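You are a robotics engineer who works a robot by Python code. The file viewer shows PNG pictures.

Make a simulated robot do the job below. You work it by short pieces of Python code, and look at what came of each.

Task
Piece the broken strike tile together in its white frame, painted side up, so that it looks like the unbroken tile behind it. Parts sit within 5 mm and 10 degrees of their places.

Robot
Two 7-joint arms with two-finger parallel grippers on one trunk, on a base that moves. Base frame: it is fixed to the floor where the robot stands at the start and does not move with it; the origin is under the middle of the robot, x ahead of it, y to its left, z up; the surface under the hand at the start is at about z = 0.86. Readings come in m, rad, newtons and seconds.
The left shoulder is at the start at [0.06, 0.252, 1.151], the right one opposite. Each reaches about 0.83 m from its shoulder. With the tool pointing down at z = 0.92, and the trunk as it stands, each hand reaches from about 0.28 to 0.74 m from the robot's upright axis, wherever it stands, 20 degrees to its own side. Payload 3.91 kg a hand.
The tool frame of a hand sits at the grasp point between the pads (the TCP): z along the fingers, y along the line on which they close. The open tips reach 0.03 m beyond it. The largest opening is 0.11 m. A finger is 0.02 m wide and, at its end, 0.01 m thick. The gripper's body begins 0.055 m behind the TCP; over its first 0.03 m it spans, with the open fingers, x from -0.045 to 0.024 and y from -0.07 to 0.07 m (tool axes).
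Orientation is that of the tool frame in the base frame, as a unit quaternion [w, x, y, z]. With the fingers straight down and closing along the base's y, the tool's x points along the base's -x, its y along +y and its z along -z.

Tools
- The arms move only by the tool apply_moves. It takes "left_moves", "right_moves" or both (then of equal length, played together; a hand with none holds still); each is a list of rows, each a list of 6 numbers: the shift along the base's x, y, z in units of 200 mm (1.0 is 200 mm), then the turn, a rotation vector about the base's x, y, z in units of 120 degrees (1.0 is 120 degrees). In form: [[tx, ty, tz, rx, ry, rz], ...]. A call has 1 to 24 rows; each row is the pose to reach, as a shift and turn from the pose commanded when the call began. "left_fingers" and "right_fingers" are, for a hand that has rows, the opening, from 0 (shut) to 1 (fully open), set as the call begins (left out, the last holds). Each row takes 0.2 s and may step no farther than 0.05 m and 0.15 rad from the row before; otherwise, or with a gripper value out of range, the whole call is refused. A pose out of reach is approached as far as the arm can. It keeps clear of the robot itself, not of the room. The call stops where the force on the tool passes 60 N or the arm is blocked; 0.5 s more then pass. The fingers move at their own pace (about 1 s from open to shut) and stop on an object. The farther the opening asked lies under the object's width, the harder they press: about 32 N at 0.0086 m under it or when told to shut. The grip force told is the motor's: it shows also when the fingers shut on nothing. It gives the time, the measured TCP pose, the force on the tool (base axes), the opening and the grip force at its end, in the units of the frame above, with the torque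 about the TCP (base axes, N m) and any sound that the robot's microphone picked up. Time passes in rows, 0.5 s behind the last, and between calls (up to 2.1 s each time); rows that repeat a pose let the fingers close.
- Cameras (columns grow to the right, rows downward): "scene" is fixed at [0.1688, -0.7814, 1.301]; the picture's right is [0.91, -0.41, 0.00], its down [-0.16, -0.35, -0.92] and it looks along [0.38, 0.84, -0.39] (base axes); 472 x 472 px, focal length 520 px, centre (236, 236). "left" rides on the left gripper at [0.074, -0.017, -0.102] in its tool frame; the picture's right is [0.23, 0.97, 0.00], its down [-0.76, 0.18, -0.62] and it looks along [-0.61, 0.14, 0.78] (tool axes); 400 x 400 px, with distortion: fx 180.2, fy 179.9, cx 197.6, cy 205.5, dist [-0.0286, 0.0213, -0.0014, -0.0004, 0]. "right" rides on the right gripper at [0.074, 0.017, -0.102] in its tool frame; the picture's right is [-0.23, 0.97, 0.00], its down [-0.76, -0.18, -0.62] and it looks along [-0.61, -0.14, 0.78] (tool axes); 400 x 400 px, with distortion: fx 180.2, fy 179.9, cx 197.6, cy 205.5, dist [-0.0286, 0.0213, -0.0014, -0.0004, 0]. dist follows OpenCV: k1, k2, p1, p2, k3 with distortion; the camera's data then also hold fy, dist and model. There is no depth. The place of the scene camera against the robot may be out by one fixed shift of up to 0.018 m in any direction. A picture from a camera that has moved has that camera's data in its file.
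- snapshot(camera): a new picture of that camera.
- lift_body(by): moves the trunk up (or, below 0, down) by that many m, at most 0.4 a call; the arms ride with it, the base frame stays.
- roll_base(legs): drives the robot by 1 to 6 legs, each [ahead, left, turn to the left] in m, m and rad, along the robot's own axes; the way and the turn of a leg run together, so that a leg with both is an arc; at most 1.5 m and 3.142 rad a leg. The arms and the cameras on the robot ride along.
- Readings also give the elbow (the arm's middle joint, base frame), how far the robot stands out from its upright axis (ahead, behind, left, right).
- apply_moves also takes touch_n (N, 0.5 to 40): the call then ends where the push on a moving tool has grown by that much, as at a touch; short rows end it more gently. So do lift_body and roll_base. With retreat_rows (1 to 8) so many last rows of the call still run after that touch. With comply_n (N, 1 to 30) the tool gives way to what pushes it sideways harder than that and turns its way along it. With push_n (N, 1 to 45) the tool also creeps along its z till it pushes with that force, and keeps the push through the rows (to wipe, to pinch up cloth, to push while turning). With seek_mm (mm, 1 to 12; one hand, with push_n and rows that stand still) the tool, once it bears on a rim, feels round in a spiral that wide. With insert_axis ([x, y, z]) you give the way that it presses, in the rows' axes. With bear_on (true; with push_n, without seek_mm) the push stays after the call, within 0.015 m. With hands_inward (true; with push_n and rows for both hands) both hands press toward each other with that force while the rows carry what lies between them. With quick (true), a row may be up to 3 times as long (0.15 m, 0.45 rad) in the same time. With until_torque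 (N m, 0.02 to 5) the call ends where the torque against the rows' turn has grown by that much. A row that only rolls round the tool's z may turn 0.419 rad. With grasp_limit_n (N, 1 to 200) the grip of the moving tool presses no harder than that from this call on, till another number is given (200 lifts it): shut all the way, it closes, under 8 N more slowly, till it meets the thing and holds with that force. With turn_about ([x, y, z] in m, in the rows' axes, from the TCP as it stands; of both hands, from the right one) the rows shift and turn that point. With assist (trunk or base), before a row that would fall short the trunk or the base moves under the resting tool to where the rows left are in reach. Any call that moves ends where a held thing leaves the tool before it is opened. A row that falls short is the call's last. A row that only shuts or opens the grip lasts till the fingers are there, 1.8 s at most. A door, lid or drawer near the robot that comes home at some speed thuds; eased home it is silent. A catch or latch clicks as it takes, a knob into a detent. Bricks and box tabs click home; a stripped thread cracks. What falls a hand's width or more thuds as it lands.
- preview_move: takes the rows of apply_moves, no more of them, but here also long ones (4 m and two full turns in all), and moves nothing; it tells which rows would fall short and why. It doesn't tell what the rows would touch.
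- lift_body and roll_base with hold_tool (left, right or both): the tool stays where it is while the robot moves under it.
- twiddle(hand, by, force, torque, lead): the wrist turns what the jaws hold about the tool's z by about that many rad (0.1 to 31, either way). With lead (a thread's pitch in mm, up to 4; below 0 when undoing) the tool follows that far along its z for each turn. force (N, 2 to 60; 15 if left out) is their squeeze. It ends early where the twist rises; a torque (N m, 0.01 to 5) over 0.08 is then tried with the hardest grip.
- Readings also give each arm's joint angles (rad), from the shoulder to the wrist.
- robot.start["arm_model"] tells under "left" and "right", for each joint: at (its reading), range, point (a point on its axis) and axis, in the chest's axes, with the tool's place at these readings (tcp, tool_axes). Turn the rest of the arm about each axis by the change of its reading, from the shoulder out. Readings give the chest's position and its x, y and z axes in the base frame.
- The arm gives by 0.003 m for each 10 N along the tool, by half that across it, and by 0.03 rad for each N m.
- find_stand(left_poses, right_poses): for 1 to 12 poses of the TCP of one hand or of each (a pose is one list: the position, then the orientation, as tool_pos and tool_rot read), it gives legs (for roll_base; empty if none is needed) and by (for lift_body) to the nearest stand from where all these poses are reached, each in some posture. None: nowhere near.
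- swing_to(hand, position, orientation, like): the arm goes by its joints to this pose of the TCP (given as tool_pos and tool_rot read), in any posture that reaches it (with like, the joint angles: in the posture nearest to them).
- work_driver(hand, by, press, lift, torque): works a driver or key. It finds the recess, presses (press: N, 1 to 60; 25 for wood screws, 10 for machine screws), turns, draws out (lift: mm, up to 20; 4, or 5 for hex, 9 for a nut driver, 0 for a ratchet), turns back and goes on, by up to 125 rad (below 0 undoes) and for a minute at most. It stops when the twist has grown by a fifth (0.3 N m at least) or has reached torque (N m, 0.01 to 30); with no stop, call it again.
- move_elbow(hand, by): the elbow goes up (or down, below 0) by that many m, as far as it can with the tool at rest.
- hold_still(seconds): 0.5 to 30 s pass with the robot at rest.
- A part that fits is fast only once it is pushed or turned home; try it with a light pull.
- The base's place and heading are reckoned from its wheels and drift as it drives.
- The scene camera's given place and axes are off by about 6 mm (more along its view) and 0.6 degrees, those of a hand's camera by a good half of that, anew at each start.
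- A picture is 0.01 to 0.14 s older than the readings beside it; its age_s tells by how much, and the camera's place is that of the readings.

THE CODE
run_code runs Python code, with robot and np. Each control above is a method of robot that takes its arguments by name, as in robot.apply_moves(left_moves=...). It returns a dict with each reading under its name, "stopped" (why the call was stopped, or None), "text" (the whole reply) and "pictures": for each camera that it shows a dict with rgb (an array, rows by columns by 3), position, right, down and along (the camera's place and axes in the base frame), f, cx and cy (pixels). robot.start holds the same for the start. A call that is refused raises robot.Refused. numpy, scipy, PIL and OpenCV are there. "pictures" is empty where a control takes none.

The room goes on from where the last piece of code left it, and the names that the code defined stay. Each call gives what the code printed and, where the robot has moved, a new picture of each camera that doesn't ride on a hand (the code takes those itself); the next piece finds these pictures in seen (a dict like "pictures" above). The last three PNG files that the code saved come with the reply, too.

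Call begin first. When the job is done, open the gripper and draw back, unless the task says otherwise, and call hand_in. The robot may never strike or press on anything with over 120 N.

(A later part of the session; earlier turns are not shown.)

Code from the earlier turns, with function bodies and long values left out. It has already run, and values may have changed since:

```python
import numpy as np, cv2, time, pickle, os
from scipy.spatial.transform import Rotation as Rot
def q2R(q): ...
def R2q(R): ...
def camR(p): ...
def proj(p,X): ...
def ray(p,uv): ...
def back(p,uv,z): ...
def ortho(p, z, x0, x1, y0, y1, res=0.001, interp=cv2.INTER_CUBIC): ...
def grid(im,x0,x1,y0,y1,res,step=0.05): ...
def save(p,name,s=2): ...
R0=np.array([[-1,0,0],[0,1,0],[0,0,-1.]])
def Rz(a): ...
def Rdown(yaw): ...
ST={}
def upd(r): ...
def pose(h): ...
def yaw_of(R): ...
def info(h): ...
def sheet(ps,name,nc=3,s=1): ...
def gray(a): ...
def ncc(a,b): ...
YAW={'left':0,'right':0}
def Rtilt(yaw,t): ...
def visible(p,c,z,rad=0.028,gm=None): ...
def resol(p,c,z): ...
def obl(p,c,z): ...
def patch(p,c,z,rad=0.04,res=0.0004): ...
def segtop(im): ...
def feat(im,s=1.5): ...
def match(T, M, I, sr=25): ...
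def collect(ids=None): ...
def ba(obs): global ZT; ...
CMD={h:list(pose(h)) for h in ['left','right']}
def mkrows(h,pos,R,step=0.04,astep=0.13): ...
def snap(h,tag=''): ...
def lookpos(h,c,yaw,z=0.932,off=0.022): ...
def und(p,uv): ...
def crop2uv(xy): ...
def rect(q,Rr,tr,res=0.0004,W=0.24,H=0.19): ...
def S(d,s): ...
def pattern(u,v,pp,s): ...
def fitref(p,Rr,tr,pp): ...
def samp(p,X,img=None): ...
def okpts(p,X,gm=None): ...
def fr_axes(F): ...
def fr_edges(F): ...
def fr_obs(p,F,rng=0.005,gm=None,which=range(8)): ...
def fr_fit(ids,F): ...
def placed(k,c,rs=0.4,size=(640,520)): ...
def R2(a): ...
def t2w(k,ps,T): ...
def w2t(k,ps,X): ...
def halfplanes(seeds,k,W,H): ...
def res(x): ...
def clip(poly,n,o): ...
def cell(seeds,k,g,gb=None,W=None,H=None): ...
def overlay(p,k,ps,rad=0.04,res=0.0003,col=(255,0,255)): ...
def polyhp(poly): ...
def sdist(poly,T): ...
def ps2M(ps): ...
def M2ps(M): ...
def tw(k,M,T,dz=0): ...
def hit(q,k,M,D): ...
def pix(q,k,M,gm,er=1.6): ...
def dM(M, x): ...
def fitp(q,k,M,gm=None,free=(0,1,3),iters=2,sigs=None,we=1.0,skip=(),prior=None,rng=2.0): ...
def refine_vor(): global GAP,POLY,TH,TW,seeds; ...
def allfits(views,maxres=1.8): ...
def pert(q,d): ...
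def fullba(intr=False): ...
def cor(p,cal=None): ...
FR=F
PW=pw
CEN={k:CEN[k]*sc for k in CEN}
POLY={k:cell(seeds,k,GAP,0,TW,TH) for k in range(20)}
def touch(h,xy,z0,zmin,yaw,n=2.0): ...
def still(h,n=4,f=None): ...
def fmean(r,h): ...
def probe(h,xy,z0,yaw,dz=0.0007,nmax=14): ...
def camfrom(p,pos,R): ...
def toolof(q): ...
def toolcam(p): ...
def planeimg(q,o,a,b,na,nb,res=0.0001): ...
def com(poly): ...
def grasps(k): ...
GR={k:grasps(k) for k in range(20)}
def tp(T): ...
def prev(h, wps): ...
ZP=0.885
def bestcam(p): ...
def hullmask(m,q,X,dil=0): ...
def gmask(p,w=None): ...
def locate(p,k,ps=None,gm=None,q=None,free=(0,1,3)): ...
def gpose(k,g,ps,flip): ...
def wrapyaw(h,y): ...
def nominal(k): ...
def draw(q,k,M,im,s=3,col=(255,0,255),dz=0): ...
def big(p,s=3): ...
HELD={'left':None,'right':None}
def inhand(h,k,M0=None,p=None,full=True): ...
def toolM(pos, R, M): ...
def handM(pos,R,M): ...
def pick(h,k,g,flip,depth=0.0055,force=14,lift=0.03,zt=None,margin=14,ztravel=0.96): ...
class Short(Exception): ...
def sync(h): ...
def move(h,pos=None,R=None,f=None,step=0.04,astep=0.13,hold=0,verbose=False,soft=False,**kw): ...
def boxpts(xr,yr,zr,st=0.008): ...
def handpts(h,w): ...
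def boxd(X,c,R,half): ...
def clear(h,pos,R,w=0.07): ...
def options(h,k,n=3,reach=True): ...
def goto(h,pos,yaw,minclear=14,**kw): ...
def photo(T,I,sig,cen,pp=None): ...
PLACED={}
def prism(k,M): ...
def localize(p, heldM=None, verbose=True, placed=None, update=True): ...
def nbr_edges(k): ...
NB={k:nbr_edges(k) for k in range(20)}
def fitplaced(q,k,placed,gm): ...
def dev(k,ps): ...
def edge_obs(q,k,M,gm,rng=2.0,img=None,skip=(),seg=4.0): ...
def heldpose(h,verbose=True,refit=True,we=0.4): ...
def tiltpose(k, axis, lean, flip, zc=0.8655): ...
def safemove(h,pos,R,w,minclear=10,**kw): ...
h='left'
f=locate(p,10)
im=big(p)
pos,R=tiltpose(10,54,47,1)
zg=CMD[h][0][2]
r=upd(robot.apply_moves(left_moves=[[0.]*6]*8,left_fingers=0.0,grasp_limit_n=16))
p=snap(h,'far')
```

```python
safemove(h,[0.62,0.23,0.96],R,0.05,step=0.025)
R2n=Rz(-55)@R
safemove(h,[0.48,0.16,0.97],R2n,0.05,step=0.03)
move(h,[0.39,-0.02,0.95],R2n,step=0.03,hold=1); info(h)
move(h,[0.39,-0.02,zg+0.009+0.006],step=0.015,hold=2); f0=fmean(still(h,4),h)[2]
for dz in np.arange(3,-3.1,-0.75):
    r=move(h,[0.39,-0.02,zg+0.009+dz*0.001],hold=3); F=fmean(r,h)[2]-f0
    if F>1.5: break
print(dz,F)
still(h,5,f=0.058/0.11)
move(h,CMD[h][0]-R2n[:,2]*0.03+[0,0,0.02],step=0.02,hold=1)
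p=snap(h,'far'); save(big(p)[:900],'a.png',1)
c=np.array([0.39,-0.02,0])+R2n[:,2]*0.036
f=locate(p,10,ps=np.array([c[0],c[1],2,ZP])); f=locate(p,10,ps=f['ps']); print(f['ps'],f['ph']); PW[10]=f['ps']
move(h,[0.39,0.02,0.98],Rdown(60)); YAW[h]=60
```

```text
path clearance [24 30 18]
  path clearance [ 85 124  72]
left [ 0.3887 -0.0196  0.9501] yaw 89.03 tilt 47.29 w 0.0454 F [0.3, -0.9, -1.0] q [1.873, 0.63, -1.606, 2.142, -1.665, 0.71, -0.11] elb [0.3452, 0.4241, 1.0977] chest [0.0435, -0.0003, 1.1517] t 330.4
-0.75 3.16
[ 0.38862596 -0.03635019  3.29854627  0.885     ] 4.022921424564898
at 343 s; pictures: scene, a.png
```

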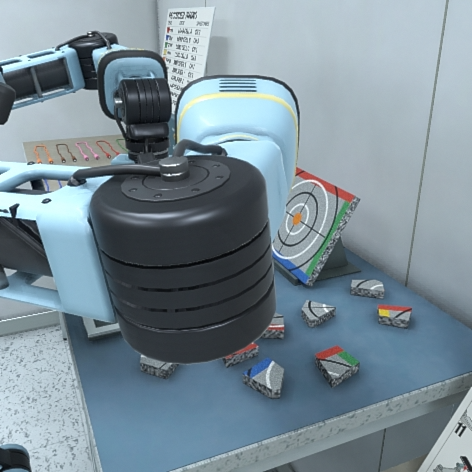

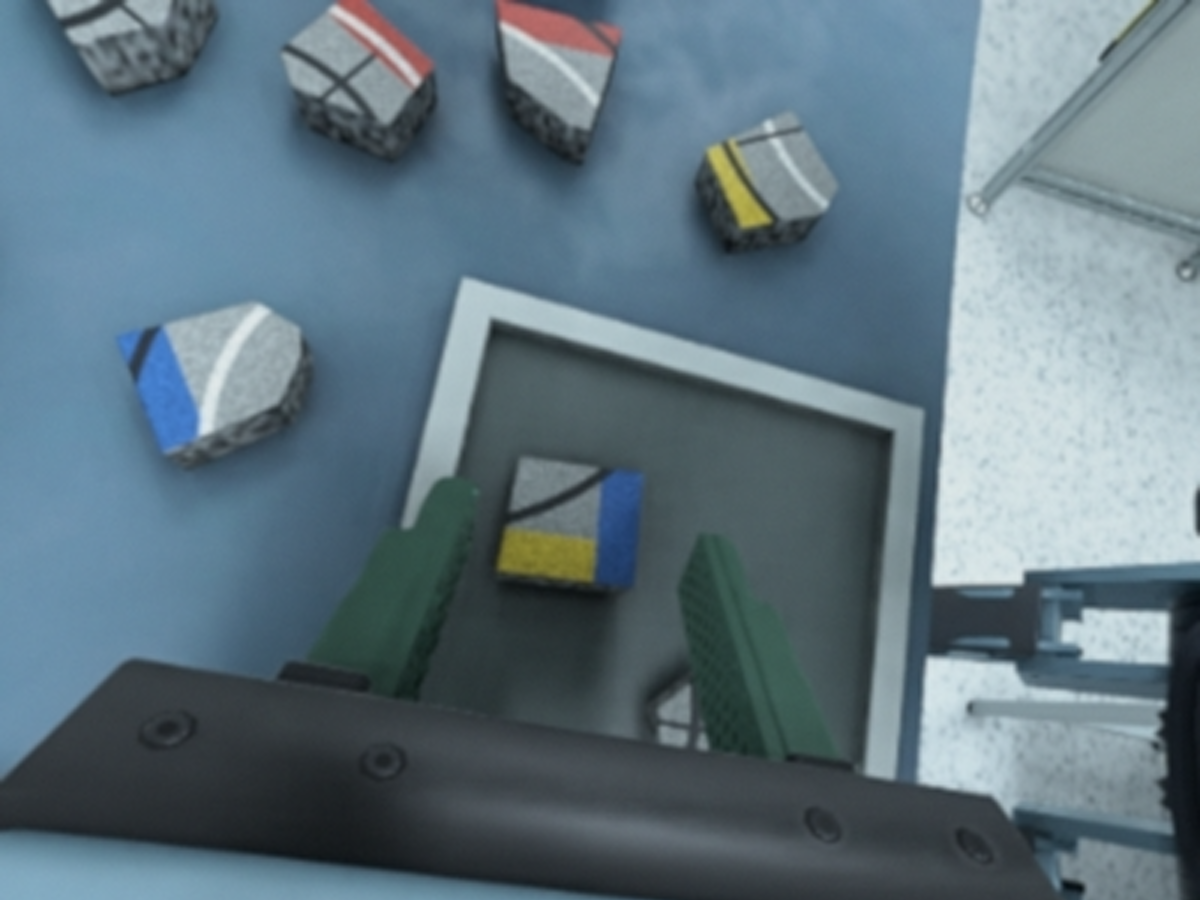

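```python
def fromdev(k,d):
    U,V=fr_axes(FR); ps=nominal(k).copy(); ps[:2]+=(U[:2]*d[0]+V[:2]*d[1])/1000; ps[2]+=d[2]; return ps
def w2f(X):
    U,V=fr_axes(FR); d=X[...,:2]-FR[:2]; return np.stack([d@U[:2],d@V[:2]],-1)*1000
def fpoly(k,ps): return w2f(t2w(k,ps,POLY[k]))
def sep(A,B_):
    na,oa,_,_=polyhp(A); nb,ob,_,_=polyhp(B_)
    return max(((B_@na.T).min(0)-oa).max(),((A@nb.T).min(0)-ob).max())
def gaps(k,ps,placed,rim=True,near=8):
    A=fpoly(k,ps); out={}
    for j in placed:
        if j!=k and np.linalg.norm(placed[j][:2]-ps[:2])<0.085:
            s=sep(A,fpoly(j,placed[j]))
            if s<near: out[j]=s
    if rim:
        for nm,s in [('R',FR[5]*500-A[:,0].max()),('L',FR[5]*500+A[:,0].min()),('T',FR[6]*500-A[:,1].max()),('B',FR[6]*500+A[:,1].min())]:
            if s<near: out[nm]=s
    return out
def gs(g): return ' '.join('%s:%.2f'%(a,b) for a,b in g.items())
def tdev(k): return np.array([-0.3-0.005*(CEN[k][0]+90),-0.3-0.006*(CEN[k][1]+63),0])
from scipy.optimize import minimize
def optdev(k,d0,placed,cmin,rim,wt=1.0,wa=0.5):
    def cost(d):
        g=np.array(list(gaps(k,fromdev(k,d),placed,rim).values())+[99])
        return wt*(((d-d0)[:2]**2).sum()+wa*(d[2]-d0[2])**2)+30*(np.maximum(cmin-g,0)**2).sum()
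    return minimize(cost,d0,method='Nelder-Mead',options=dict(xatol=0.02,fatol=0.002,initial_simplex=np.vstack([d0,d0+np.eye(3)*0.7]))).x
def toolfor(h,ps,M=None):
    Mh=M2ps(HELD[h]['M'] if M is None else M); yaw=ps[2]-Mh[2]
    return np.r_[ps[:2]-R2(yaw)@Mh[:2],ps[3]-Mh[3]],yaw
def fingergap(h,ps,placed,extra=3.5):
    pos,yaw=toolfor(h,ps); w=ST[h+'_gripper_width']*1000; out=99
    for s in (-1,1):
        a,b=sorted((s*w/2,s*(w/2+extra+10.5))); F=np.array([(-10.5,a),(10.5,a),(10.5,b),(-10.5,b)])@R2(yaw).T/1000+pos[:2]; F=w2f(F)
        for j in placed: out=min(out,sep(F,fpoly(j,placed[j])))
    return out
def near_yaw(h,y): return YAW[h]+(y-YAW[h]+180)%360-180
def servo(h,d,b,tol=0.28,n=4,ztol=0.45,verbose=False):
    k=HELD[h]['k']; tgt=fromdev(k,d); tgt[3]=ZP+b/1000
    for it in range(n):
        ps,q,pl,p,M=heldpose(h,verbose=verbose); e=dev(k,ps)-d; ez=(ps[3]-tgt[3])*1000
        HELD[h].update(ps=ps,q=q,pl=pl,p=p,Mlast=M)
        if (np.abs(e[:2]).max()<tol and abs(e[2])<0.3 and abs(ez)<ztol) or it==n-1: break
        a,ya=toolfor(h,ps,M); c,yc=toolfor(h,tgt,M); gain=1.0 if it==0 else 0.8
        dy=(yc-ya+180)%360-180
        r=move(h,CMD[h][0]+(c-a)*gain,Rz(dy*gain)@CMD[h][1],step=0.002,hold=1); YAW[h]+=dy*gain
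    print('  servo: dev',dev(k,ps).round(2),'aim',np.round(d,2),'b %.2f'%((ps[3]-ZP)*1000),'it',it,'gaps',gs(gaps(k,ps,{**PLACED,**pl})),'| moved',' '.join('%d:(%.1f %.1f %.1f)'%(j,*(dev(j,pl[j])-dev(j,PLACED[j]))) for j in pl if np.abs(dev(j,pl[j])-dev(j,PLACED[j])).max()>0.45))
    return ps
def shift(h,d,b,**kw):
    k=HELD[h]['k']; tgt=fromdev(k,d); tgt[3]=ZP+b/1000; M=HELD[h]['Mlast']
    a,ya=toolfor(h,HELD[h]['ps'],M); c,yc=toolfor(h,tgt,M); dy=(yc-ya+180)%360-180
    r=move(h,CMD[h][0]+(c-a),Rz(dy)@CMD[h][1],**kw); YAW[h]+=dy; return r
def carry(h,via=None,z=0.955):
    k=HELD[h]['k']; pos,yaw=toolfor(h,fromdev(k,tdev(k))); yaw=wrapyaw(h,yaw)
    goto(h,[CMD[h][0][0],CMD[h][0][1],z],YAW[h],step=0.02)
    if via is not None: goto(h,[via[0],via[1],z],YAW[h],step=0.03)
    goto(h,[pos[0],pos[1],z],yaw,step=0.03)
def hover(h,d0=None,cA=2.2):
    k=HELD[h]['k']; d0=tdev(k) if d0 is None else np.array(d0,float)
    dF=optdev(k,d0,PLACED,0.6,True); dA=optdev(k,dF,PLACED,cA,False,wt=1.0,wa=3); dB=optdev(k,dF,PLACED,1.3,True,wt=0.5,wa=3)
    fg=min(fingergap(h,fromdev(k,d),PLACED) for d in (dF,dA,dB)); depth=(0.03+HELD[h]['M'][1][2])*1000
    bF=0.4 if fg>1.5 else depth+1.0
    HELD[h].update(dF=dF,dA=dA,dB=dB,bF=bF,bA=max(7.5,bF))
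    print('  plan',k,'final',dF.round(2),gs(gaps(k,fromdev(k,dF),PLACED)),'| A',dA.round(2),gs(gaps(k,fromdev(k,dA),PLACED,False)),'| B',dB.round(2),gs(gaps(k,fromdev(k,dB),PLACED)),'| finger gap %.1f depth %.1f release at %.1f'%(fg,depth,bF))
    ps=fromdev(k,dA); ps[3]=ZP+0.020; pos,yaw=toolfor(h,ps); goto(h,pos,near_yaw(h,yaw),step=0.012,hold=1)
    return servo(h,dA,19.5,tol=0.35,ztol=1.0)
class Blocked(Exception): pass
def forcechk(h,r,f0,lim=2.2):
    F=fmean(r,h)-f0
    if r['stopped'] or np.linalg.norm(F)>lim: raise Blocked('force %s %s'%(F.round(1),r['stopped']))
def insert(h):
    H=HELD[h]; k=H['k']; f0=fmean(still(h,5),h); H['f0']=f0
    r=shift(h,H['dA'],14.5,step=0.0015,hold=4); forcechk(h,r,f0)
    r=move(h,CMD[h][0]-[0,0,(14.5-H['bA'])/1000],step=0.002,hold=3); forcechk(h,r,f0)
    servo(h,H['dB'],H['bA'],n=4)
    if H['bF']<H['bA']-0.1:
        if H['bF']<4.5: r=shift(h,H['dB'],4.5,step=0.0015,hold=4); forcechk(h,r,f0); r=move(h,CMD[h][0]-[0,0,0.0033],step=0.0015,hold=3); forcechk(h,r,f0)
        else: r=shift(h,H['dB'],H['bF'],step=0.001,hold=4); forcechk(h,r,f0)
    ps=servo(h,H['dF'],max(H['bF'],0.8),n=4,tol=0.25)
    r=still(h,4); print('  force',(fmean(r,h)-f0).round(1)); return ps
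def release(h):
    H=HELD[h]; k=H['k']; ps=H['ps'].copy(); ps[3]=ZP
    w=ST[h+'_gripper_width']; r=still(h,5,f=(w+0.007)/0.11)
    for l in r['text'].split('\n'):
        if 'sound' in l.lower(): print('  !!',l)
    HELD[h]=None; move(h,CMD[h][0]+[0,0,0.022],step=0.008); PLACED[k]=ps
    return check(h,k)
def check(h,k,yaw=None,z=0.945):
    yaw=YAW[h] if yaw is None else yaw; lp=lookpos(h,PLACED[k],yaw,z=z,off=0.045)
    if np.hypot(lp[0]-0.06,abs(lp[1]-(0.252 if h=='left' else -0.252)))<0.268: lp[:2]=CMD[h][0][:2]
    goto(h,lp,yaw,hold=1,f=0.9); p=snap(h,'check'); q,pl=localize(p,verbose=False)
    for j in pl:
        if np.linalg.norm(PLACED[j][:2]-q['position'][:2])<0.085 or j==k:
            print('   piece',j,'dev',dev(j,pl[j]).round(2),'chg',(dev(j,pl[j])-dev(j,PLACED[j])).round(2)); PLACED[j]=pl[j]; PW[j]=pl[j]
    f=fitp(q,k,ps2M(PLACED[k]),gmask(p),free=(0,1,2,3,4,5),skip=[e for e,j in enumerate(NB[k]) if j in PLACED],prior=np.array([5,5,5,5,8,8.]))
    print('  placed',k,'z %.1f'%((f['ps'][3]-ZP)*1000),'normal',np.degrees(f['M'][0][:2,2]).round(1),'gaps',gs(gaps(k,PLACED[k],PLACED)))
    im=big(p)
    for j in PLACED: draw(q,j,ps2M(PLACED[j]),im) if j==k else None
    return im[:760]
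PLACED={8:PW[8]}
options('left',10,2,False)
h='left'; im=pick(h,10,GR[10][0],1 if abs(wrapyaw(h,gpose(10,GR[10][0],PW[10],1)[1]))<60 else 0)
carry(h); hover(h); save(big(HELD[h]['p'])[:800],'a.png',1)
```

```text
10 g 0 flip 0 sc 3.2 pick yaw 3 place yaw -1 clear (184, 345) 
10 g 0 flip 1 sc 3.2 pick yaw 183 place yaw 179 clear (156, 290) 
10 g 1 flip 0 sc 3.2 pick yaw 185 place yaw 181 clear (158, 292) 
10 g 1 flip 1 sc 3.2 pick yaw 5 place yaw 1 clear (184, 345) 
  seen [1.62 1.01 0.23 0.  ] ph 4.6 ne 35 er 0.13
  before closing: F [ 0.1  -0.13 -0.15] tool z 0.9104 vision dz 1.14 hand [ -0.98  -0.05   0.31 -25.42]
  closed w 40.4 (exp 41.2) grip 12.3 [-0.12  0.12 -0.06] None
  inhand (-0.89 0.92 z -25.42) a -0.19 ph 4.7 ne 18 er 0.13 | free: (-1.67 0.86 z -24.00) a -0.18 ph 4.7 ne 18 er 0.12 normal [ 0.5 -0.1] w 0.0404
  lifted F [-0.14  0.12 -0.46]
  inhand (-0.97 0.95 z -25.42) a -0.09 ph 4.5 ne 19 er 0.25 | free: (-1.59 0.85 z -24.37) a -0.66 ph 4.4 ne 19 er 0.10 normal [1.6 1.5] w 0.0404
  plan 10 final [-0.19 -0.1   0.  ] L:0.60 B:0.60 | A [-0.19 -0.1   0.  ]  | B [0.5  0.59 0.  ] L:1.29 B:1.29 | finger gap 5.7 depth 4.6 release at 0.4
  servo: dev [-0.09  0.02 -0.21] aim [-0.19 -0.1   0.  ] b 20.03 it 2 gaps L:0.62 B:0.64 | moved
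at 356 s; pictures: scene, a.png
```

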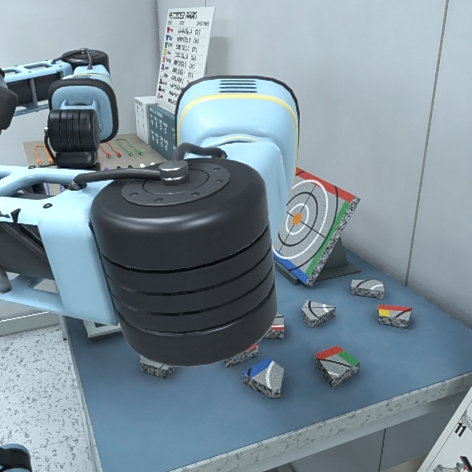

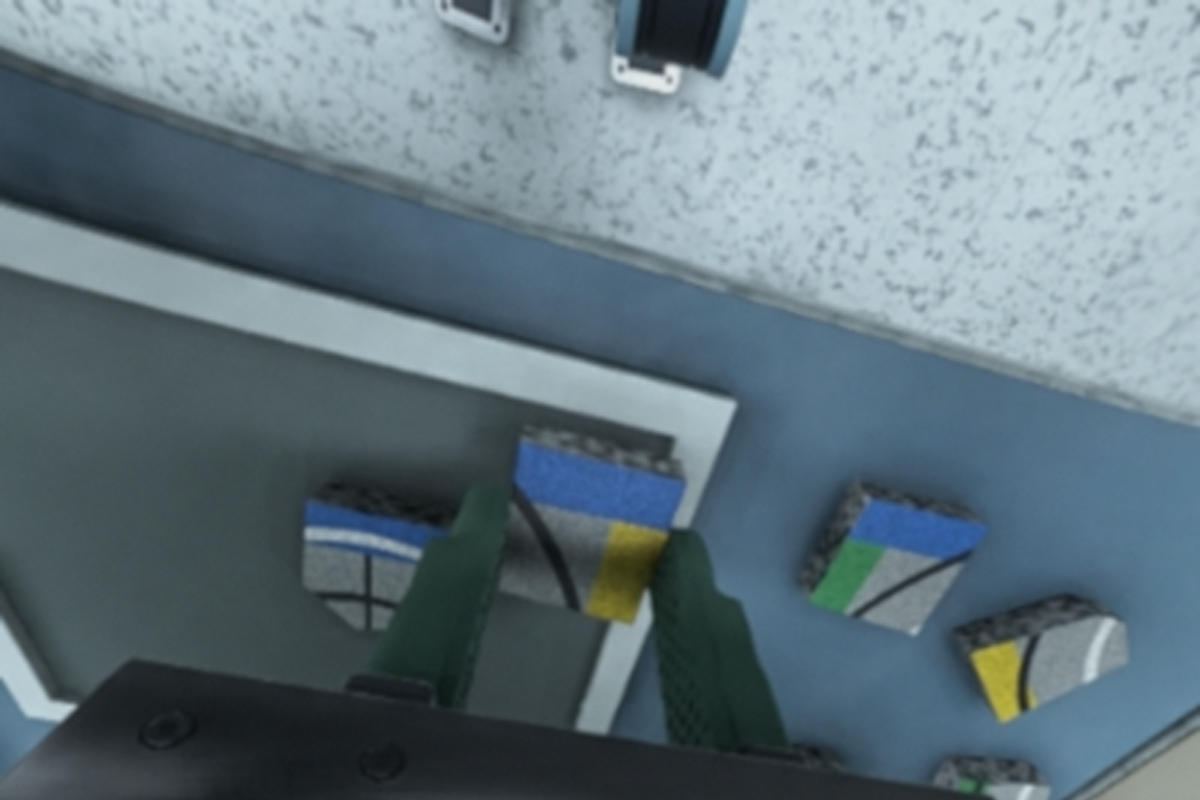

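```python
def setz(h,z):
    H=HELD[h]; p=snap(h,'hand'); q=camfrom(p,np.zeros(3),R0); R,t=H['M']; d=t-q['position']; t2=q['position']+d*(z-q['position'][2])/d[2]
    f=fitp(q,H['k'],(R,t2),gmask(p),free=(0,1,3),we=0.6); H['M']=f['M']; print('  in hand now',(f['ps']*[1000,1000,1,1000]).round(2))
setz(h,-0.0247); hover(h); insert(h); im=release(h); save(im,'a.png',1)
```

```text
in hand now [ -1.31   0.9   -0.07 -24.7 ]
  plan 10 final [-0.19 -0.1   0.  ] L:0.60 B:0.60 | A [-0.19 -0.1   0.  ]  | B [0.5  0.59 0.  ] L:1.29 B:1.29 | finger gap 5.3 depth 5.3 release at 0.4
  servo: dev [-0.26 -0.35  0.29] aim [-0.19 -0.1   0.  ] b 19.79 it 0 gaps L:0.41 B:0.24 | moved 
  servo: dev [-0.07  0.83 -0.21] aim [0.5  0.59 0.  ] b 7.79 it 3 gaps L:0.64 B:1.44 | moved 
  servo: dev [-0.47  0.28 -0.28] aim [-0.19 -0.1   0.  ] b 0.82 it 3 gaps L:0.21 B:0.87 | moved 
  force [ 0.  -0.1  0. ]
   piece 10 dev [-0.21  0.12 -0.5 ] chg [ 0.26 -0.16 -0.21]
  placed 10 z 0.2 normal [ 0.9 -0.7] gaps L:0.39 B:0.63
at 371 s; pictures: scene, a.png
```

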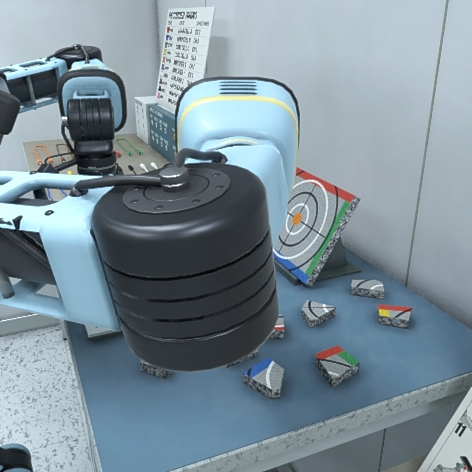

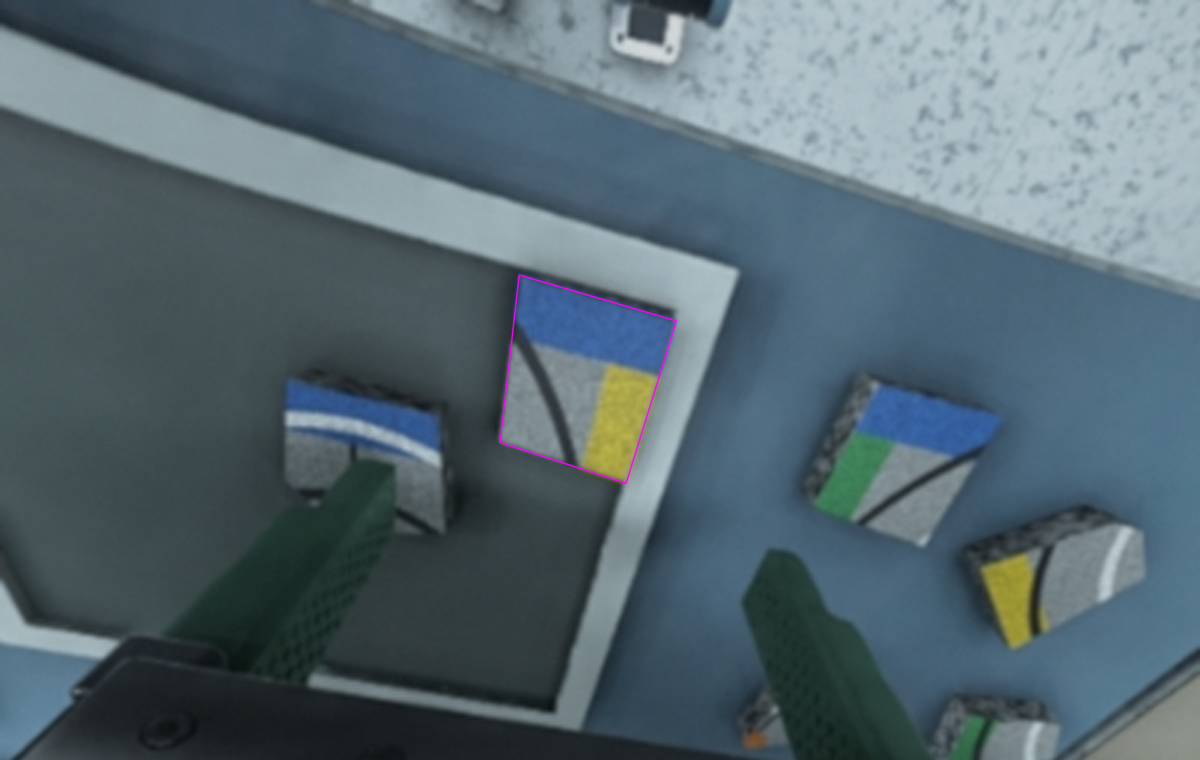

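```python
def pick(h,k,g,flip,depth=0.0052,force=14,lift=0.03,margin=14,ztravel=0.955):
    zt=PW[k][3]; inframe=zt>0.88; PLACED.pop(k,None)
    c,yw=gpose(k,g,PW[k],flip); yw=wrapyaw(h,yw); op=min(1,(g['w']+margin)/110)
    if CMD[h][0][2]<ztravel-0.005: move(h,[CMD[h][0][0],CMD[h][0][1],ztravel])
    goto(h,[c[0],c[1],ztravel],yw,f=op)
    zg=zt+0.03-depth
    def look(tag):
        p=snap(h,tag); q=bestcam(p)
        if inframe: q,_=localize(p,verbose=False,placed={**PLACED,k:PW[k]})
        f=locate(p,k,q=q); fz=locate(p,k,ps=f['ps'],q=q,free=(0,1,2,3)); dz=np.clip(fz['ps'][3]-zt,-0.002,0.002)*(0.3 if inframe else 0.5)
        q=dict(q); q['position']=q['position']-[0,0,dz]; f=locate(p,k,ps=f['ps'],q=q)
        return p,q,f,fz['ps'][3]-zt
    goto(h,[c[0],c[1],zg+0.016],yw,hold=1); p,q,f,dz1=look('pre'); tp_,tR_=toolof(q)
    print('  seen',k,((f['ps']-PW[k])*[1000,1000,1,1000]).round(2),'ph %.1f ne %d er %.2f'%(f['ph'],f['ne'],f['er'].std()))
    assert f['ph']<18 and np.abs(f['ps']-PW[k])[:2].max()<0.006
    PW[k]=f['ps']; c,y2=gpose(k,g,PW[k],flip); y2=yw+(y2-yw+180)%360-180
    off=p['cp']-tp_; yoff=(yaw_of(p['cR'])-yaw_of(tR_)+180)%360-180
    goto(h,np.array([c[0],c[1],zg+0.008])+off,y2+yoff)
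    r=move(h,np.array([c[0],c[1],zg])+off,None,step=0.004,hold=2)
    p,q,f,dz2=look('pre2'); tp_,tR_=toolof(q)
    Mh=handM(tp_,tR_,f['M']); print('  before closing: F',fmean(r,h),'vision dz %.2f %.2f'%(dz1*1000,dz2*1000),'hand',(M2ps(Mh)*[1000,1000,1,1000]).round(2))
    assert abs(Mh[1][2]+0.03-depth)<0.002 and abs(fmean(r,h)[2])<2.5
    r=upd(robot.apply_moves(**{h+'_moves':[[0.]*6]*7,h+'_fingers':0.0},grasp_limit_n=force))
    print('  closed w %.1f (exp %.1f) grip %.1f'%(ST[h+'_gripper_width']*1000,g['w'],ST[h+'_gripper_force']),fmean(r,h),r['stopped'])
    assert abs(ST[h+'_gripper_width']*1000-g['w'])<5
    HELD[h]=dict(k=k,g=g,flip=flip,M=Mh,depth=depth,force=force)
    f,f6,p,q=inhand(h,k,full=False); HELD[h]['M']=f['M']
    r=move(h,CMD[h][0]+[0,0,0.006],step=0.003,hold=1); r=move(h,CMD[h][0]+[0,0,lift-0.006],None,step=0.01,hold=3); print('  lifted F',fmean(r,h))
    f,f6,p,q=inhand(h,k); HELD[h]['M']=f['M']; HELD[h]['M6']=f6['M']
    assert f['ph']<15
    im=big(p); draw(q,k,f['M'],im); return im[250:850,300:900]
def park(h,ps,inframe=True):
    k=HELD[h]['k']; t=np.array(ps,float); t[3]+=0.004; pos,yaw=toolfor(h,t); yaw=wrapyaw(h,yaw)
    goto(h,[CMD[h][0][0],CMD[h][0][1],0.955],YAW[h],step=0.02); goto(h,[pos[0],pos[1],0.955],yaw,step=0.03); goto(h,pos,yaw,step=0.012,hold=1)
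    r=move(h,pos-[0,0,0.0032],step=0.0015,hold=3); print('  park F',fmean(r,h))
    still(h,5,f=(ST[h+'_gripper_width']+0.008)/0.11); HELD[h]=None; move(h,CMD[h][0]+[0,0,0.03],step=0.01,hold=1)
    p=snap(h,'park'); q=localize(p,verbose=False)[0] if inframe else bestcam(p); f=locate(p,k,ps=np.array(ps,float),q=q); print('  parked',k,f['ps'].round(4),f['ph']); PW[k]=f['ps']
    if inframe: PLACED[k]=f['ps']
def flipfor(h,k,g,yaw):
    return int(np.argmin([abs((gpose(k,g,nominal(k),fl)[1]-yaw+180)%360-180) for fl in (0,1)]))
h='left'
pick(h,8,GR[8][1],flipfor(h,8,GR[8][1],6)); park(h,fromdev(8,[25,70,0]))
goto(h,[0.42,0.27,1.0],30)
options('right',19)
```

```text
seen 8 [ 0.15 -0.19  0.04  0.  ] ph 5.8 ne 24 er 0.27
  before closing: F [-0.16  0.11  0.16] vision dz 0.71 0.44 hand [ -3.04   2.42  -7.81 -25.31]
  closed w 48.6 (exp 49.4) grip 12.3 [-0.15  0.18  0.05] None
  inhand (-3.14 2.99 z -25.31) a -7.49 ph 6.3 ne 15 er 0.27  w 0.0486
  lifted F [ 0.01 -0.28 -0.88]
  inhand (-3.13 2.95 z -25.31) a -7.48 ph 6.7 ne 13 er 0.25 | free: (-3.54 2.86 z -24.58) a -7.45 ph 6.7 ne 13 er 0.24 normal [ 0.9 -0.1] w 0.0486
  park F [ 0.03  0.1  -0.24]
  parked 8 [ 0.3538 -0.0203 -1.4112  0.885 ] 5.842052863124558
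19 g 0 flip 0 sc 6.0 pick yaw -200 place yaw -54 clear (49, 168) right hand would fall short: row 1, 2 (row 1: joint 7 at its end (1 is at the shoulder); short by 0.13 m and 1
19 g 0 flip 1 sc 6.0 pick yaw -20 place yaw -234 clear (53, 206) every row is in reach
19 g 1 flip 0 sc 5.7 pick yaw -58 place yaw -271 clear (36, 203) every row is in reach
19 g 1 flip 1 sc 5.7 pick yaw -238 place yaw -91 clear (36, 203) right hand would fall short: row 1, 2 (row 1: joint 7 at its end (1 is at the shoulder); short by 0.1 m and 1.
19 g 2 flip 0 sc 4.1 pick yaw -278 place yaw -132 clear (28, 204) right hand would fall short: row 1, 2 (row 1: joint 7 at its end (1 is at the shoulder); short by 0.048 m and 
19 g 2 flip 1 sc 4.1 pick yaw -98 place yaw 48 clear (28, 204) every row is in reach
at 389 s; pictures: scene
```

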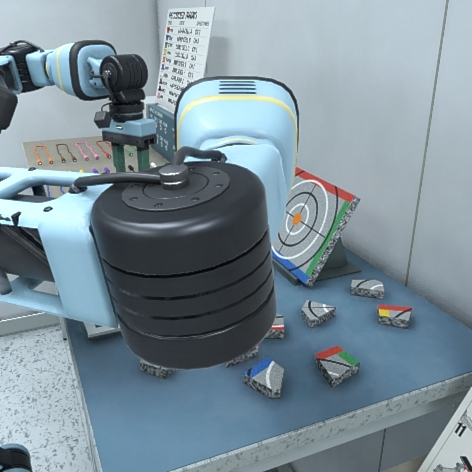

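```python
def home(h):
    s=1 if h=='left' else -1
    if CMD[h][0][2]<0.95: move(h,[CMD[h][0][0],CMD[h][0][1],0.96])
    y=YAW[h]
    if s*y>200 or s*y<0: y=s*np.clip(s*y,0,200)
    goto(h,[0.41,s*0.32,1.0],y)
home('left')
h='right'; k=19; g=GR[19][1]
goto(h,[0.44,-0.15,0.97],-238)
im=pick(h,k,g,1); save(im,'b.png',1)
carry(h,via=(0.44,-0.06)); hover(h); save(big(HELD[h]['p'])[:800],'a.png',1)
```

```text
seen 19 [-0.41 -0.7   0.01  0.  ] ph 6.4 ne 29 er 0.42
  before closing: F [-0.5  -0.5  -0.06] vision dz 1.24 1.20 hand [  2.67  -3.35  90.09 -24.58]
  closed w 53.8 (exp 54.5) grip 11.5 [ 0.03 -0.13  0.02] None
  inhand (2.46 -2.77 z -24.58) a 90.19 ph 6.3 ne 18 er 0.61  w 0.0538
  lifted F [-0.08  0.07 -0.45]
  inhand (2.51 -2.81 z -24.58) a 90.25 ph 6.0 ne 17 er 0.70 | free: (2.31 -2.62 z -24.56) a 89.53 ph 6.1 ne 18 er 0.70 normal [-0.7  1.8] w 0.0538
  plan 19 final [-0.49 -0.1  -0.  ] 10:0.66 B:0.59 | A [ 0.94 -0.06 -0.17] 10:2.15 | B [ 0.11  0.6  -0.01] 10:1.29 B:1.30 | finger gap 6.0 depth 5.4 release at 0.4
  servo: dev [ 1.08  0.18 -0.23] aim [ 0.94 -0.06 -0.17] b 19.84 it 1 gaps 10:1.87 B:0.78 | moved 10:(0.5 -0.2 0.1)
at 413 s; pictures: scene, b.png, a.png
```

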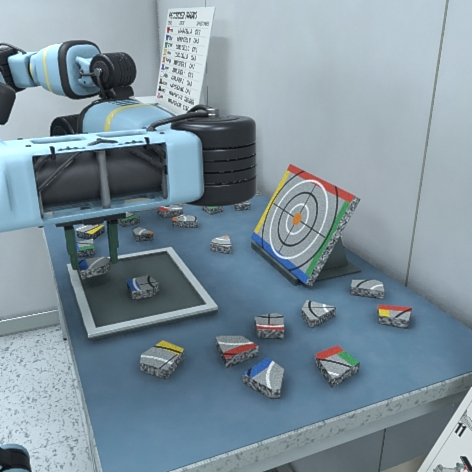

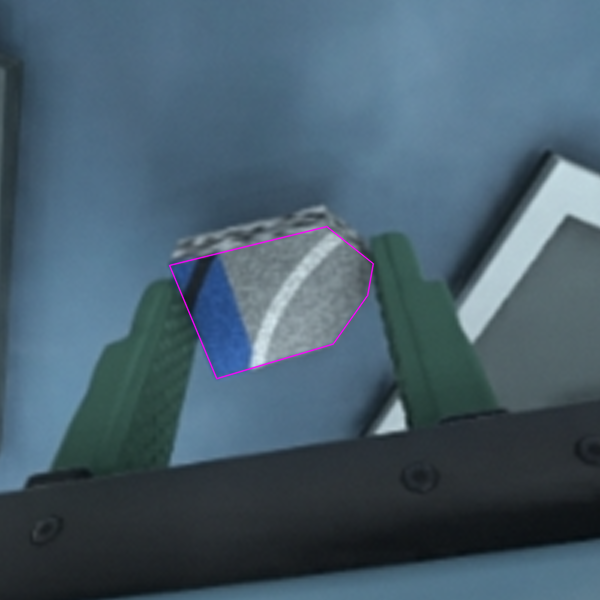

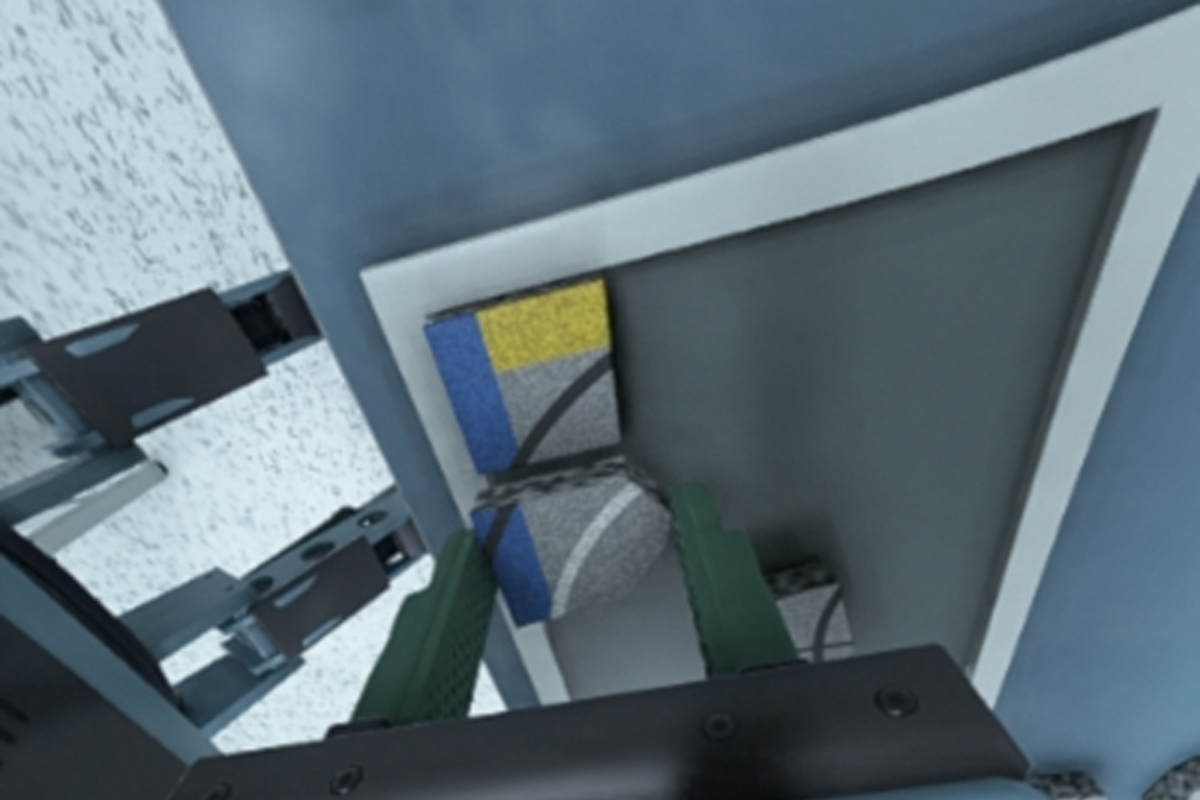

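```python
insert(h); im=release(h); save(im,'a.png',1)
```

```text
servo: dev [ 0.07  0.51 -0.07] aim [ 0.11  0.6  -0.01] b 7.91 it 3 gaps 10:0.72 B:1.18 | moved 10:(0.6 -0.2 0.1)
  servo: dev [-0.45 -0.63  0.07] aim [-0.49 -0.1  -0.  ] b 0.46 it 3 gaps 10:0.52 B:0.05 | moved 10:(0.3 -0.4 0.6)
  force [ 0.5  0.  -0. ]
   piece 10 dev [-0.14 -0.17 -0.02] chg [ 0.06 -0.28  0.48]
   piece 19 dev [-0.83 -0.57  0.16] chg [-0.37  0.06  0.08]
  placed 19 z -0.7 normal [ 0.9 -0.4] gaps 10:0.37 B:0.08
at 428 s; pictures: scene, a.png
```

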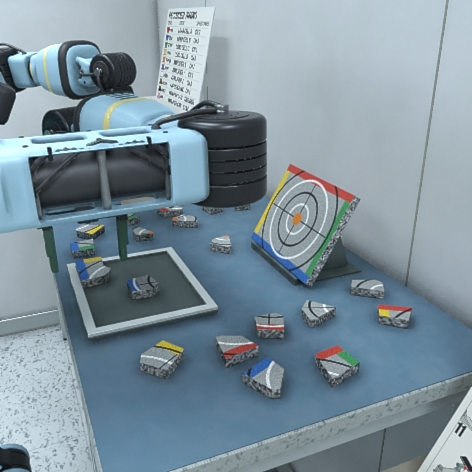

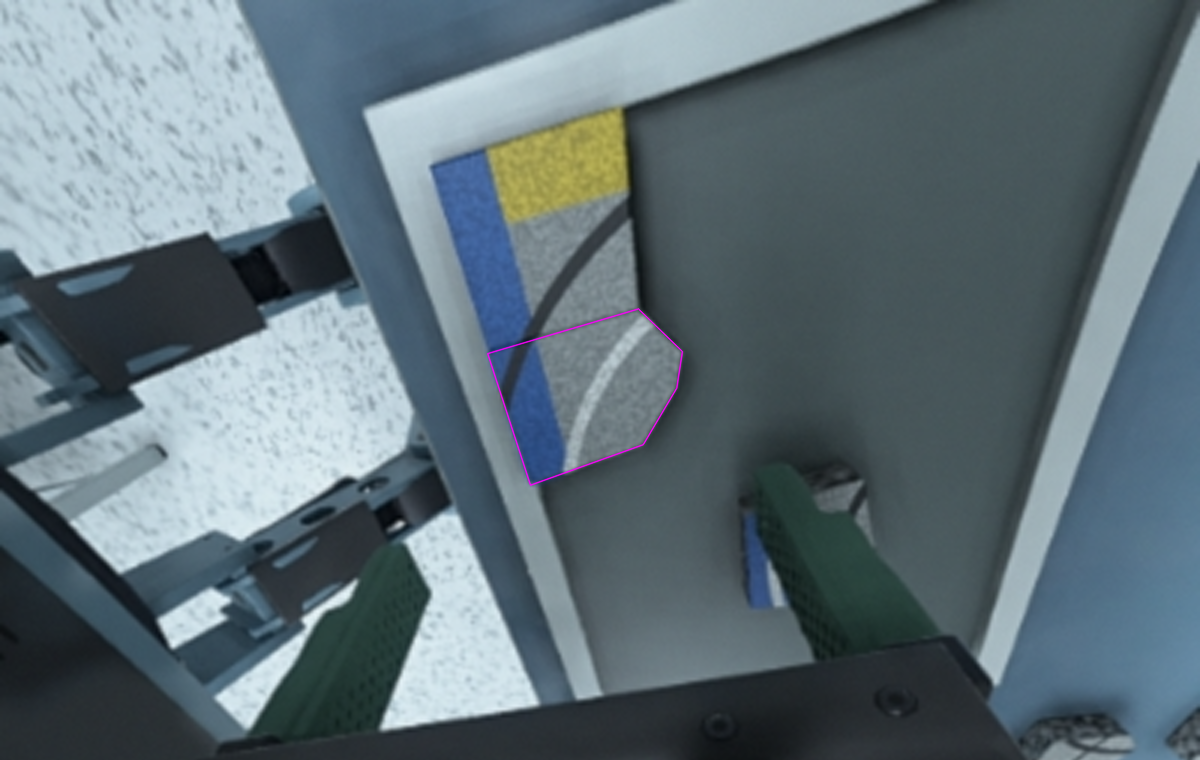

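```python
def do(h,k,gi,pyaw,pre=None,via=None,depth=0.0052,d0=None,stop=False):
    g=GR[k][gi]; fl=flipfor(h,k,g,pyaw)
    if pre is not None:
        if CMD[h][0][2]<0.95: move(h,[CMD[h][0][0],CMD[h][0][1],0.96])
        goto(h,[pre[0],pre[1],0.965],wrapyaw(h,gpose(k,g,PW[k],fl)[1]))
    im=pick(h,k,g,fl,depth=depth); save(im,'b.png',1)
    carry(h,via=via); hover(h,d0)
    if stop: save(big(HELD[h]['p'])[:800],'a.png',1); return
    insert(h); im=release(h); save(im,'a.png',1)
do('right',8,2,-91)
options('right',13,2,False)
```

```text
seen 8 [-0.11 -0.14  0.01  0.  ] ph 6.2 ne 32 er 0.19
  before closing: F [0.15 0.43 0.35] vision dz -0.18 0.12 hand [ -5.52  -1.48  89.77 -24.85]
  closed w 46.4 (exp 47.1) grip 12.1 [-0.08  0.03  0.04] None
  inhand (-5.56 -1.53 z -24.85) a 89.66 ph 6.3 ne 19 er 0.19  w 0.0464
  lifted F [ 0.09 -0.15 -0.58]
  inhand (-5.60 -1.51 z -24.85) a 89.62 ph 5.8 ne 16 er 0.52 | free: (-5.58 -1.52 z -24.93) a 89.71 ph 5.7 ne 16 er 0.54 normal [-0.3 -0.7] w 0.0464
  plan 8 final [-0.73 -0.1  -0.01] 19:1.21 B:0.59 | A [0.19 0.02 0.09] 19:2.17 | B [-0.74  0.59  0.  ] 19:1.31 B:1.29 | finger gap 15.8 depth 5.1 release at 0.4
  servo: dev [ 0.02 -0.3   0.14] aim [0.19 0.02 0.09] b 20.17 it 3 gaps 19:1.92 B:0.35 | moved 
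  servo: dev [-0.98  0.63  0.16] aim [-0.74  0.59  0.  ] b 7.12 it 3 gaps 19:1.02 B:1.27 | moved 
  servo: dev [-1.14  0.24 -0.31] aim [-0.73 -0.1  -0.01] b 0.59 it 3 gaps 19:0.77 B:0.81 | moved 
  force [-0.3  0.2 -0.1]
   piece 19 dev [-0.84 -0.55  0.06] chg [-0.01  0.02 -0.09]
   piece 8 dev [-1.11  0.12 -0.25] chg [ 0.04 -0.11  0.05]
  placed 8 z -0.6 normal [-0.1 -0.3] gaps 19:0.84 B:0.72
13 g 0 flip 0 sc 5.6 pick yaw -127 place yaw -59 clear (179, 259) 
13 g 0 flip 1 sc 5.6 pick yaw 53 place yaw -239 clear (228, 286) 
13 g 1 flip 0 sc 3.6 pick yaw 20 place yaw -271 clear (223, 291) 
13 g 1 flip 1 sc 3.6 pick yaw -160 place yaw -91 clear (200, 240)
at 456 s; pictures: scene, b.png, a.png
```

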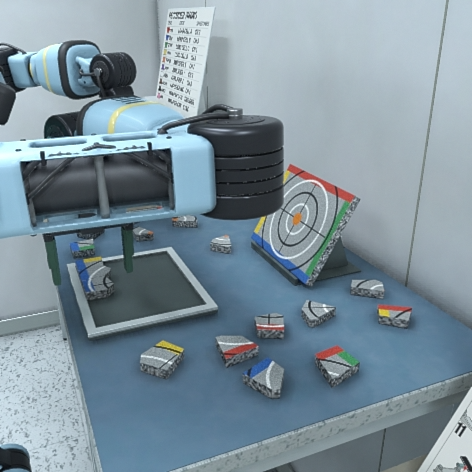

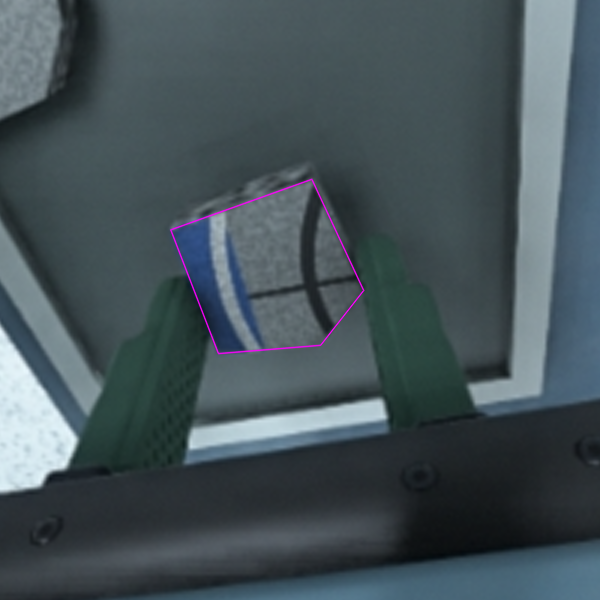

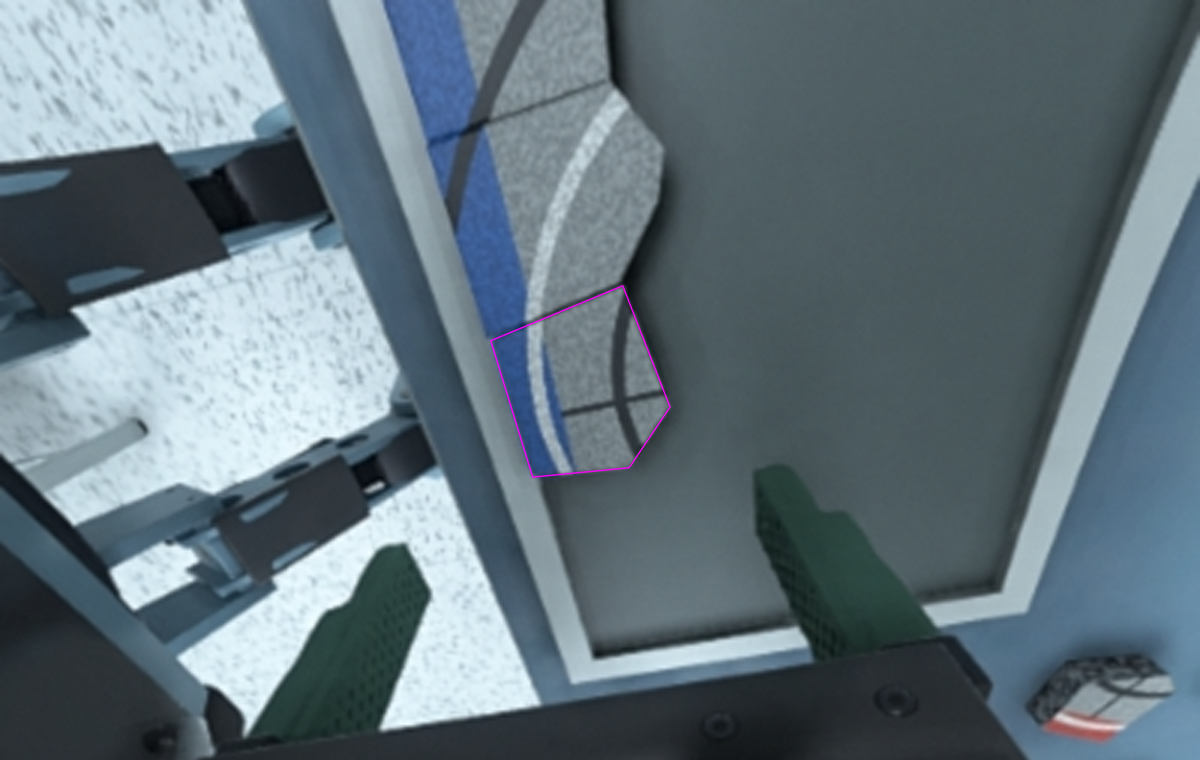

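```python
def fingerroom(k,g,margin=14):
    c,yaw=gpose(k,g,PW[k],0); w=g['w']+margin; out=99
    for s in (-1,1):
        a,b=sorted((s*g['w']/2,s*(w/2+10.5))); F=w2f(np.array([(-10.5,a),(10.5,a),(10.5,b),(-10.5,b)])@R2(yaw).T/1000+c[:2])
        for j in PW:
            if j!=k: out=min(out,sep(F,fpoly(j,PW[j])))
    return out
_pick=pick
def pick(h,k,g,flip,**kw):
    fr=fingerroom(k,g,kw.get('margin',14)); assert fr>3,('finger room',fr)
    return _pick(h,k,g,flip,**kw)
do('right',13,0,-59)
options('right',0,3,False); options('right',11,3,False)
```

```text
seen 13 [-0.4  -0.73 -0.21  0.  ] ph 5.7 ne 31 er 0.22
  before closing: F [ 0.07 -0.39  0.09] vision dz 0.46 0.27 hand [ -3.26   4.97  57.27 -25.22]
  closed w 49.7 (exp 50.2) grip 11.7 [0.1  0.04 0.09] None
  inhand (-3.50 6.21 z -25.22) a 57.58 ph 6.9 ne 21 er 0.37  w 0.0497
  lifted F [-0.11 -0.4  -0.72]
  inhand (-3.45 6.25 z -25.22) a 57.60 ph 6.9 ne 15 er 0.55 | free: (-3.33 6.21 z -25.46) a 57.59 ph 6.9 ne 14 er 0.56 normal [-0.1  0.4] w 0.0497
  plan 13 final [-0.98 -0.1   0.  ] 8:1.23 B:0.59 | A [-0.04 -0.22 -0.03] 8:2.17 | B [-0.82  0.59  0.  ] 8:1.30 B:1.29 | finger gap 6.5 depth 4.8 release at 0.4
  servo: dev [-0.02  0.04  0.02] aim [-0.04 -0.22 -0.03] b 19.66 it 1 gaps 8:2.21 B:0.73 | moved 
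  servo: dev [-0.88  0.43  0.03] aim [-0.82  0.59  0.  ] b 7.48 it 1 gaps 8:1.11 B:1.11 | moved 
  servo: dev [-1.3  -0.35  0.13] aim [-0.98 -0.1   0.  ] b 0.84 it 3 gaps 8:0.89 B:0.29 | moved 
  force [ 0.5 -0.  -0.1]
   piece 8 dev [-1.09  0.21 -0.37] chg [ 0.01  0.09 -0.12]
   piece 13 dev [-0.89 -0.53 -0.14] chg [ 0.41 -0.18 -0.27]
  placed 13 z -0.3 normal [0.3 0.2] gaps 8:1.35 B:0.11
0 g 0 flip 0 sc 3.0 pick yaw -181 place yaw -181 clear (243, 393) 
0 g 0 flip 1 sc 3.0 pick yaw -1 place yaw -1 clear (288, 450) 
0 g 1 flip 0 sc 3.0 pick yaw 3 place yaw 3 clear (280, 441) 
0 g 1 flip 1 sc 3.0 pick yaw -177 place yaw -177 clear (238, 384) 
0 g 2 flip 0 sc 0.1 pick yaw -97 place yaw -97 clear (276, 431) 
0 g 2 flip 1 sc 0.1 pick yaw -277 place yaw -277 clear (276, 431) 
11 g 0 flip 0 sc 4.4 pick yaw -136 place yaw -80 clear (214, 359) 
11 g 0 flip 1 sc 4.4 pick yaw 44 place yaw -260 clear (256, 394) 
11 g 1 flip 0 sc 2.5 pick yaw -57 place yaw -1 clear (243, 396) 
11 g 1 flip 1 sc 2.5 pick yaw -237 place yaw -181 clear (243, 396) 
11 g 2 flip 0 sc -0.5 pick yaw -229 place yaw -173 clear (240, 387) 
11 g 2 flip 1 sc -0.5 pick yaw -49 place yaw 7 clear (239, 387)
at 484 s; pictures: scene, b.png, a.png
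```

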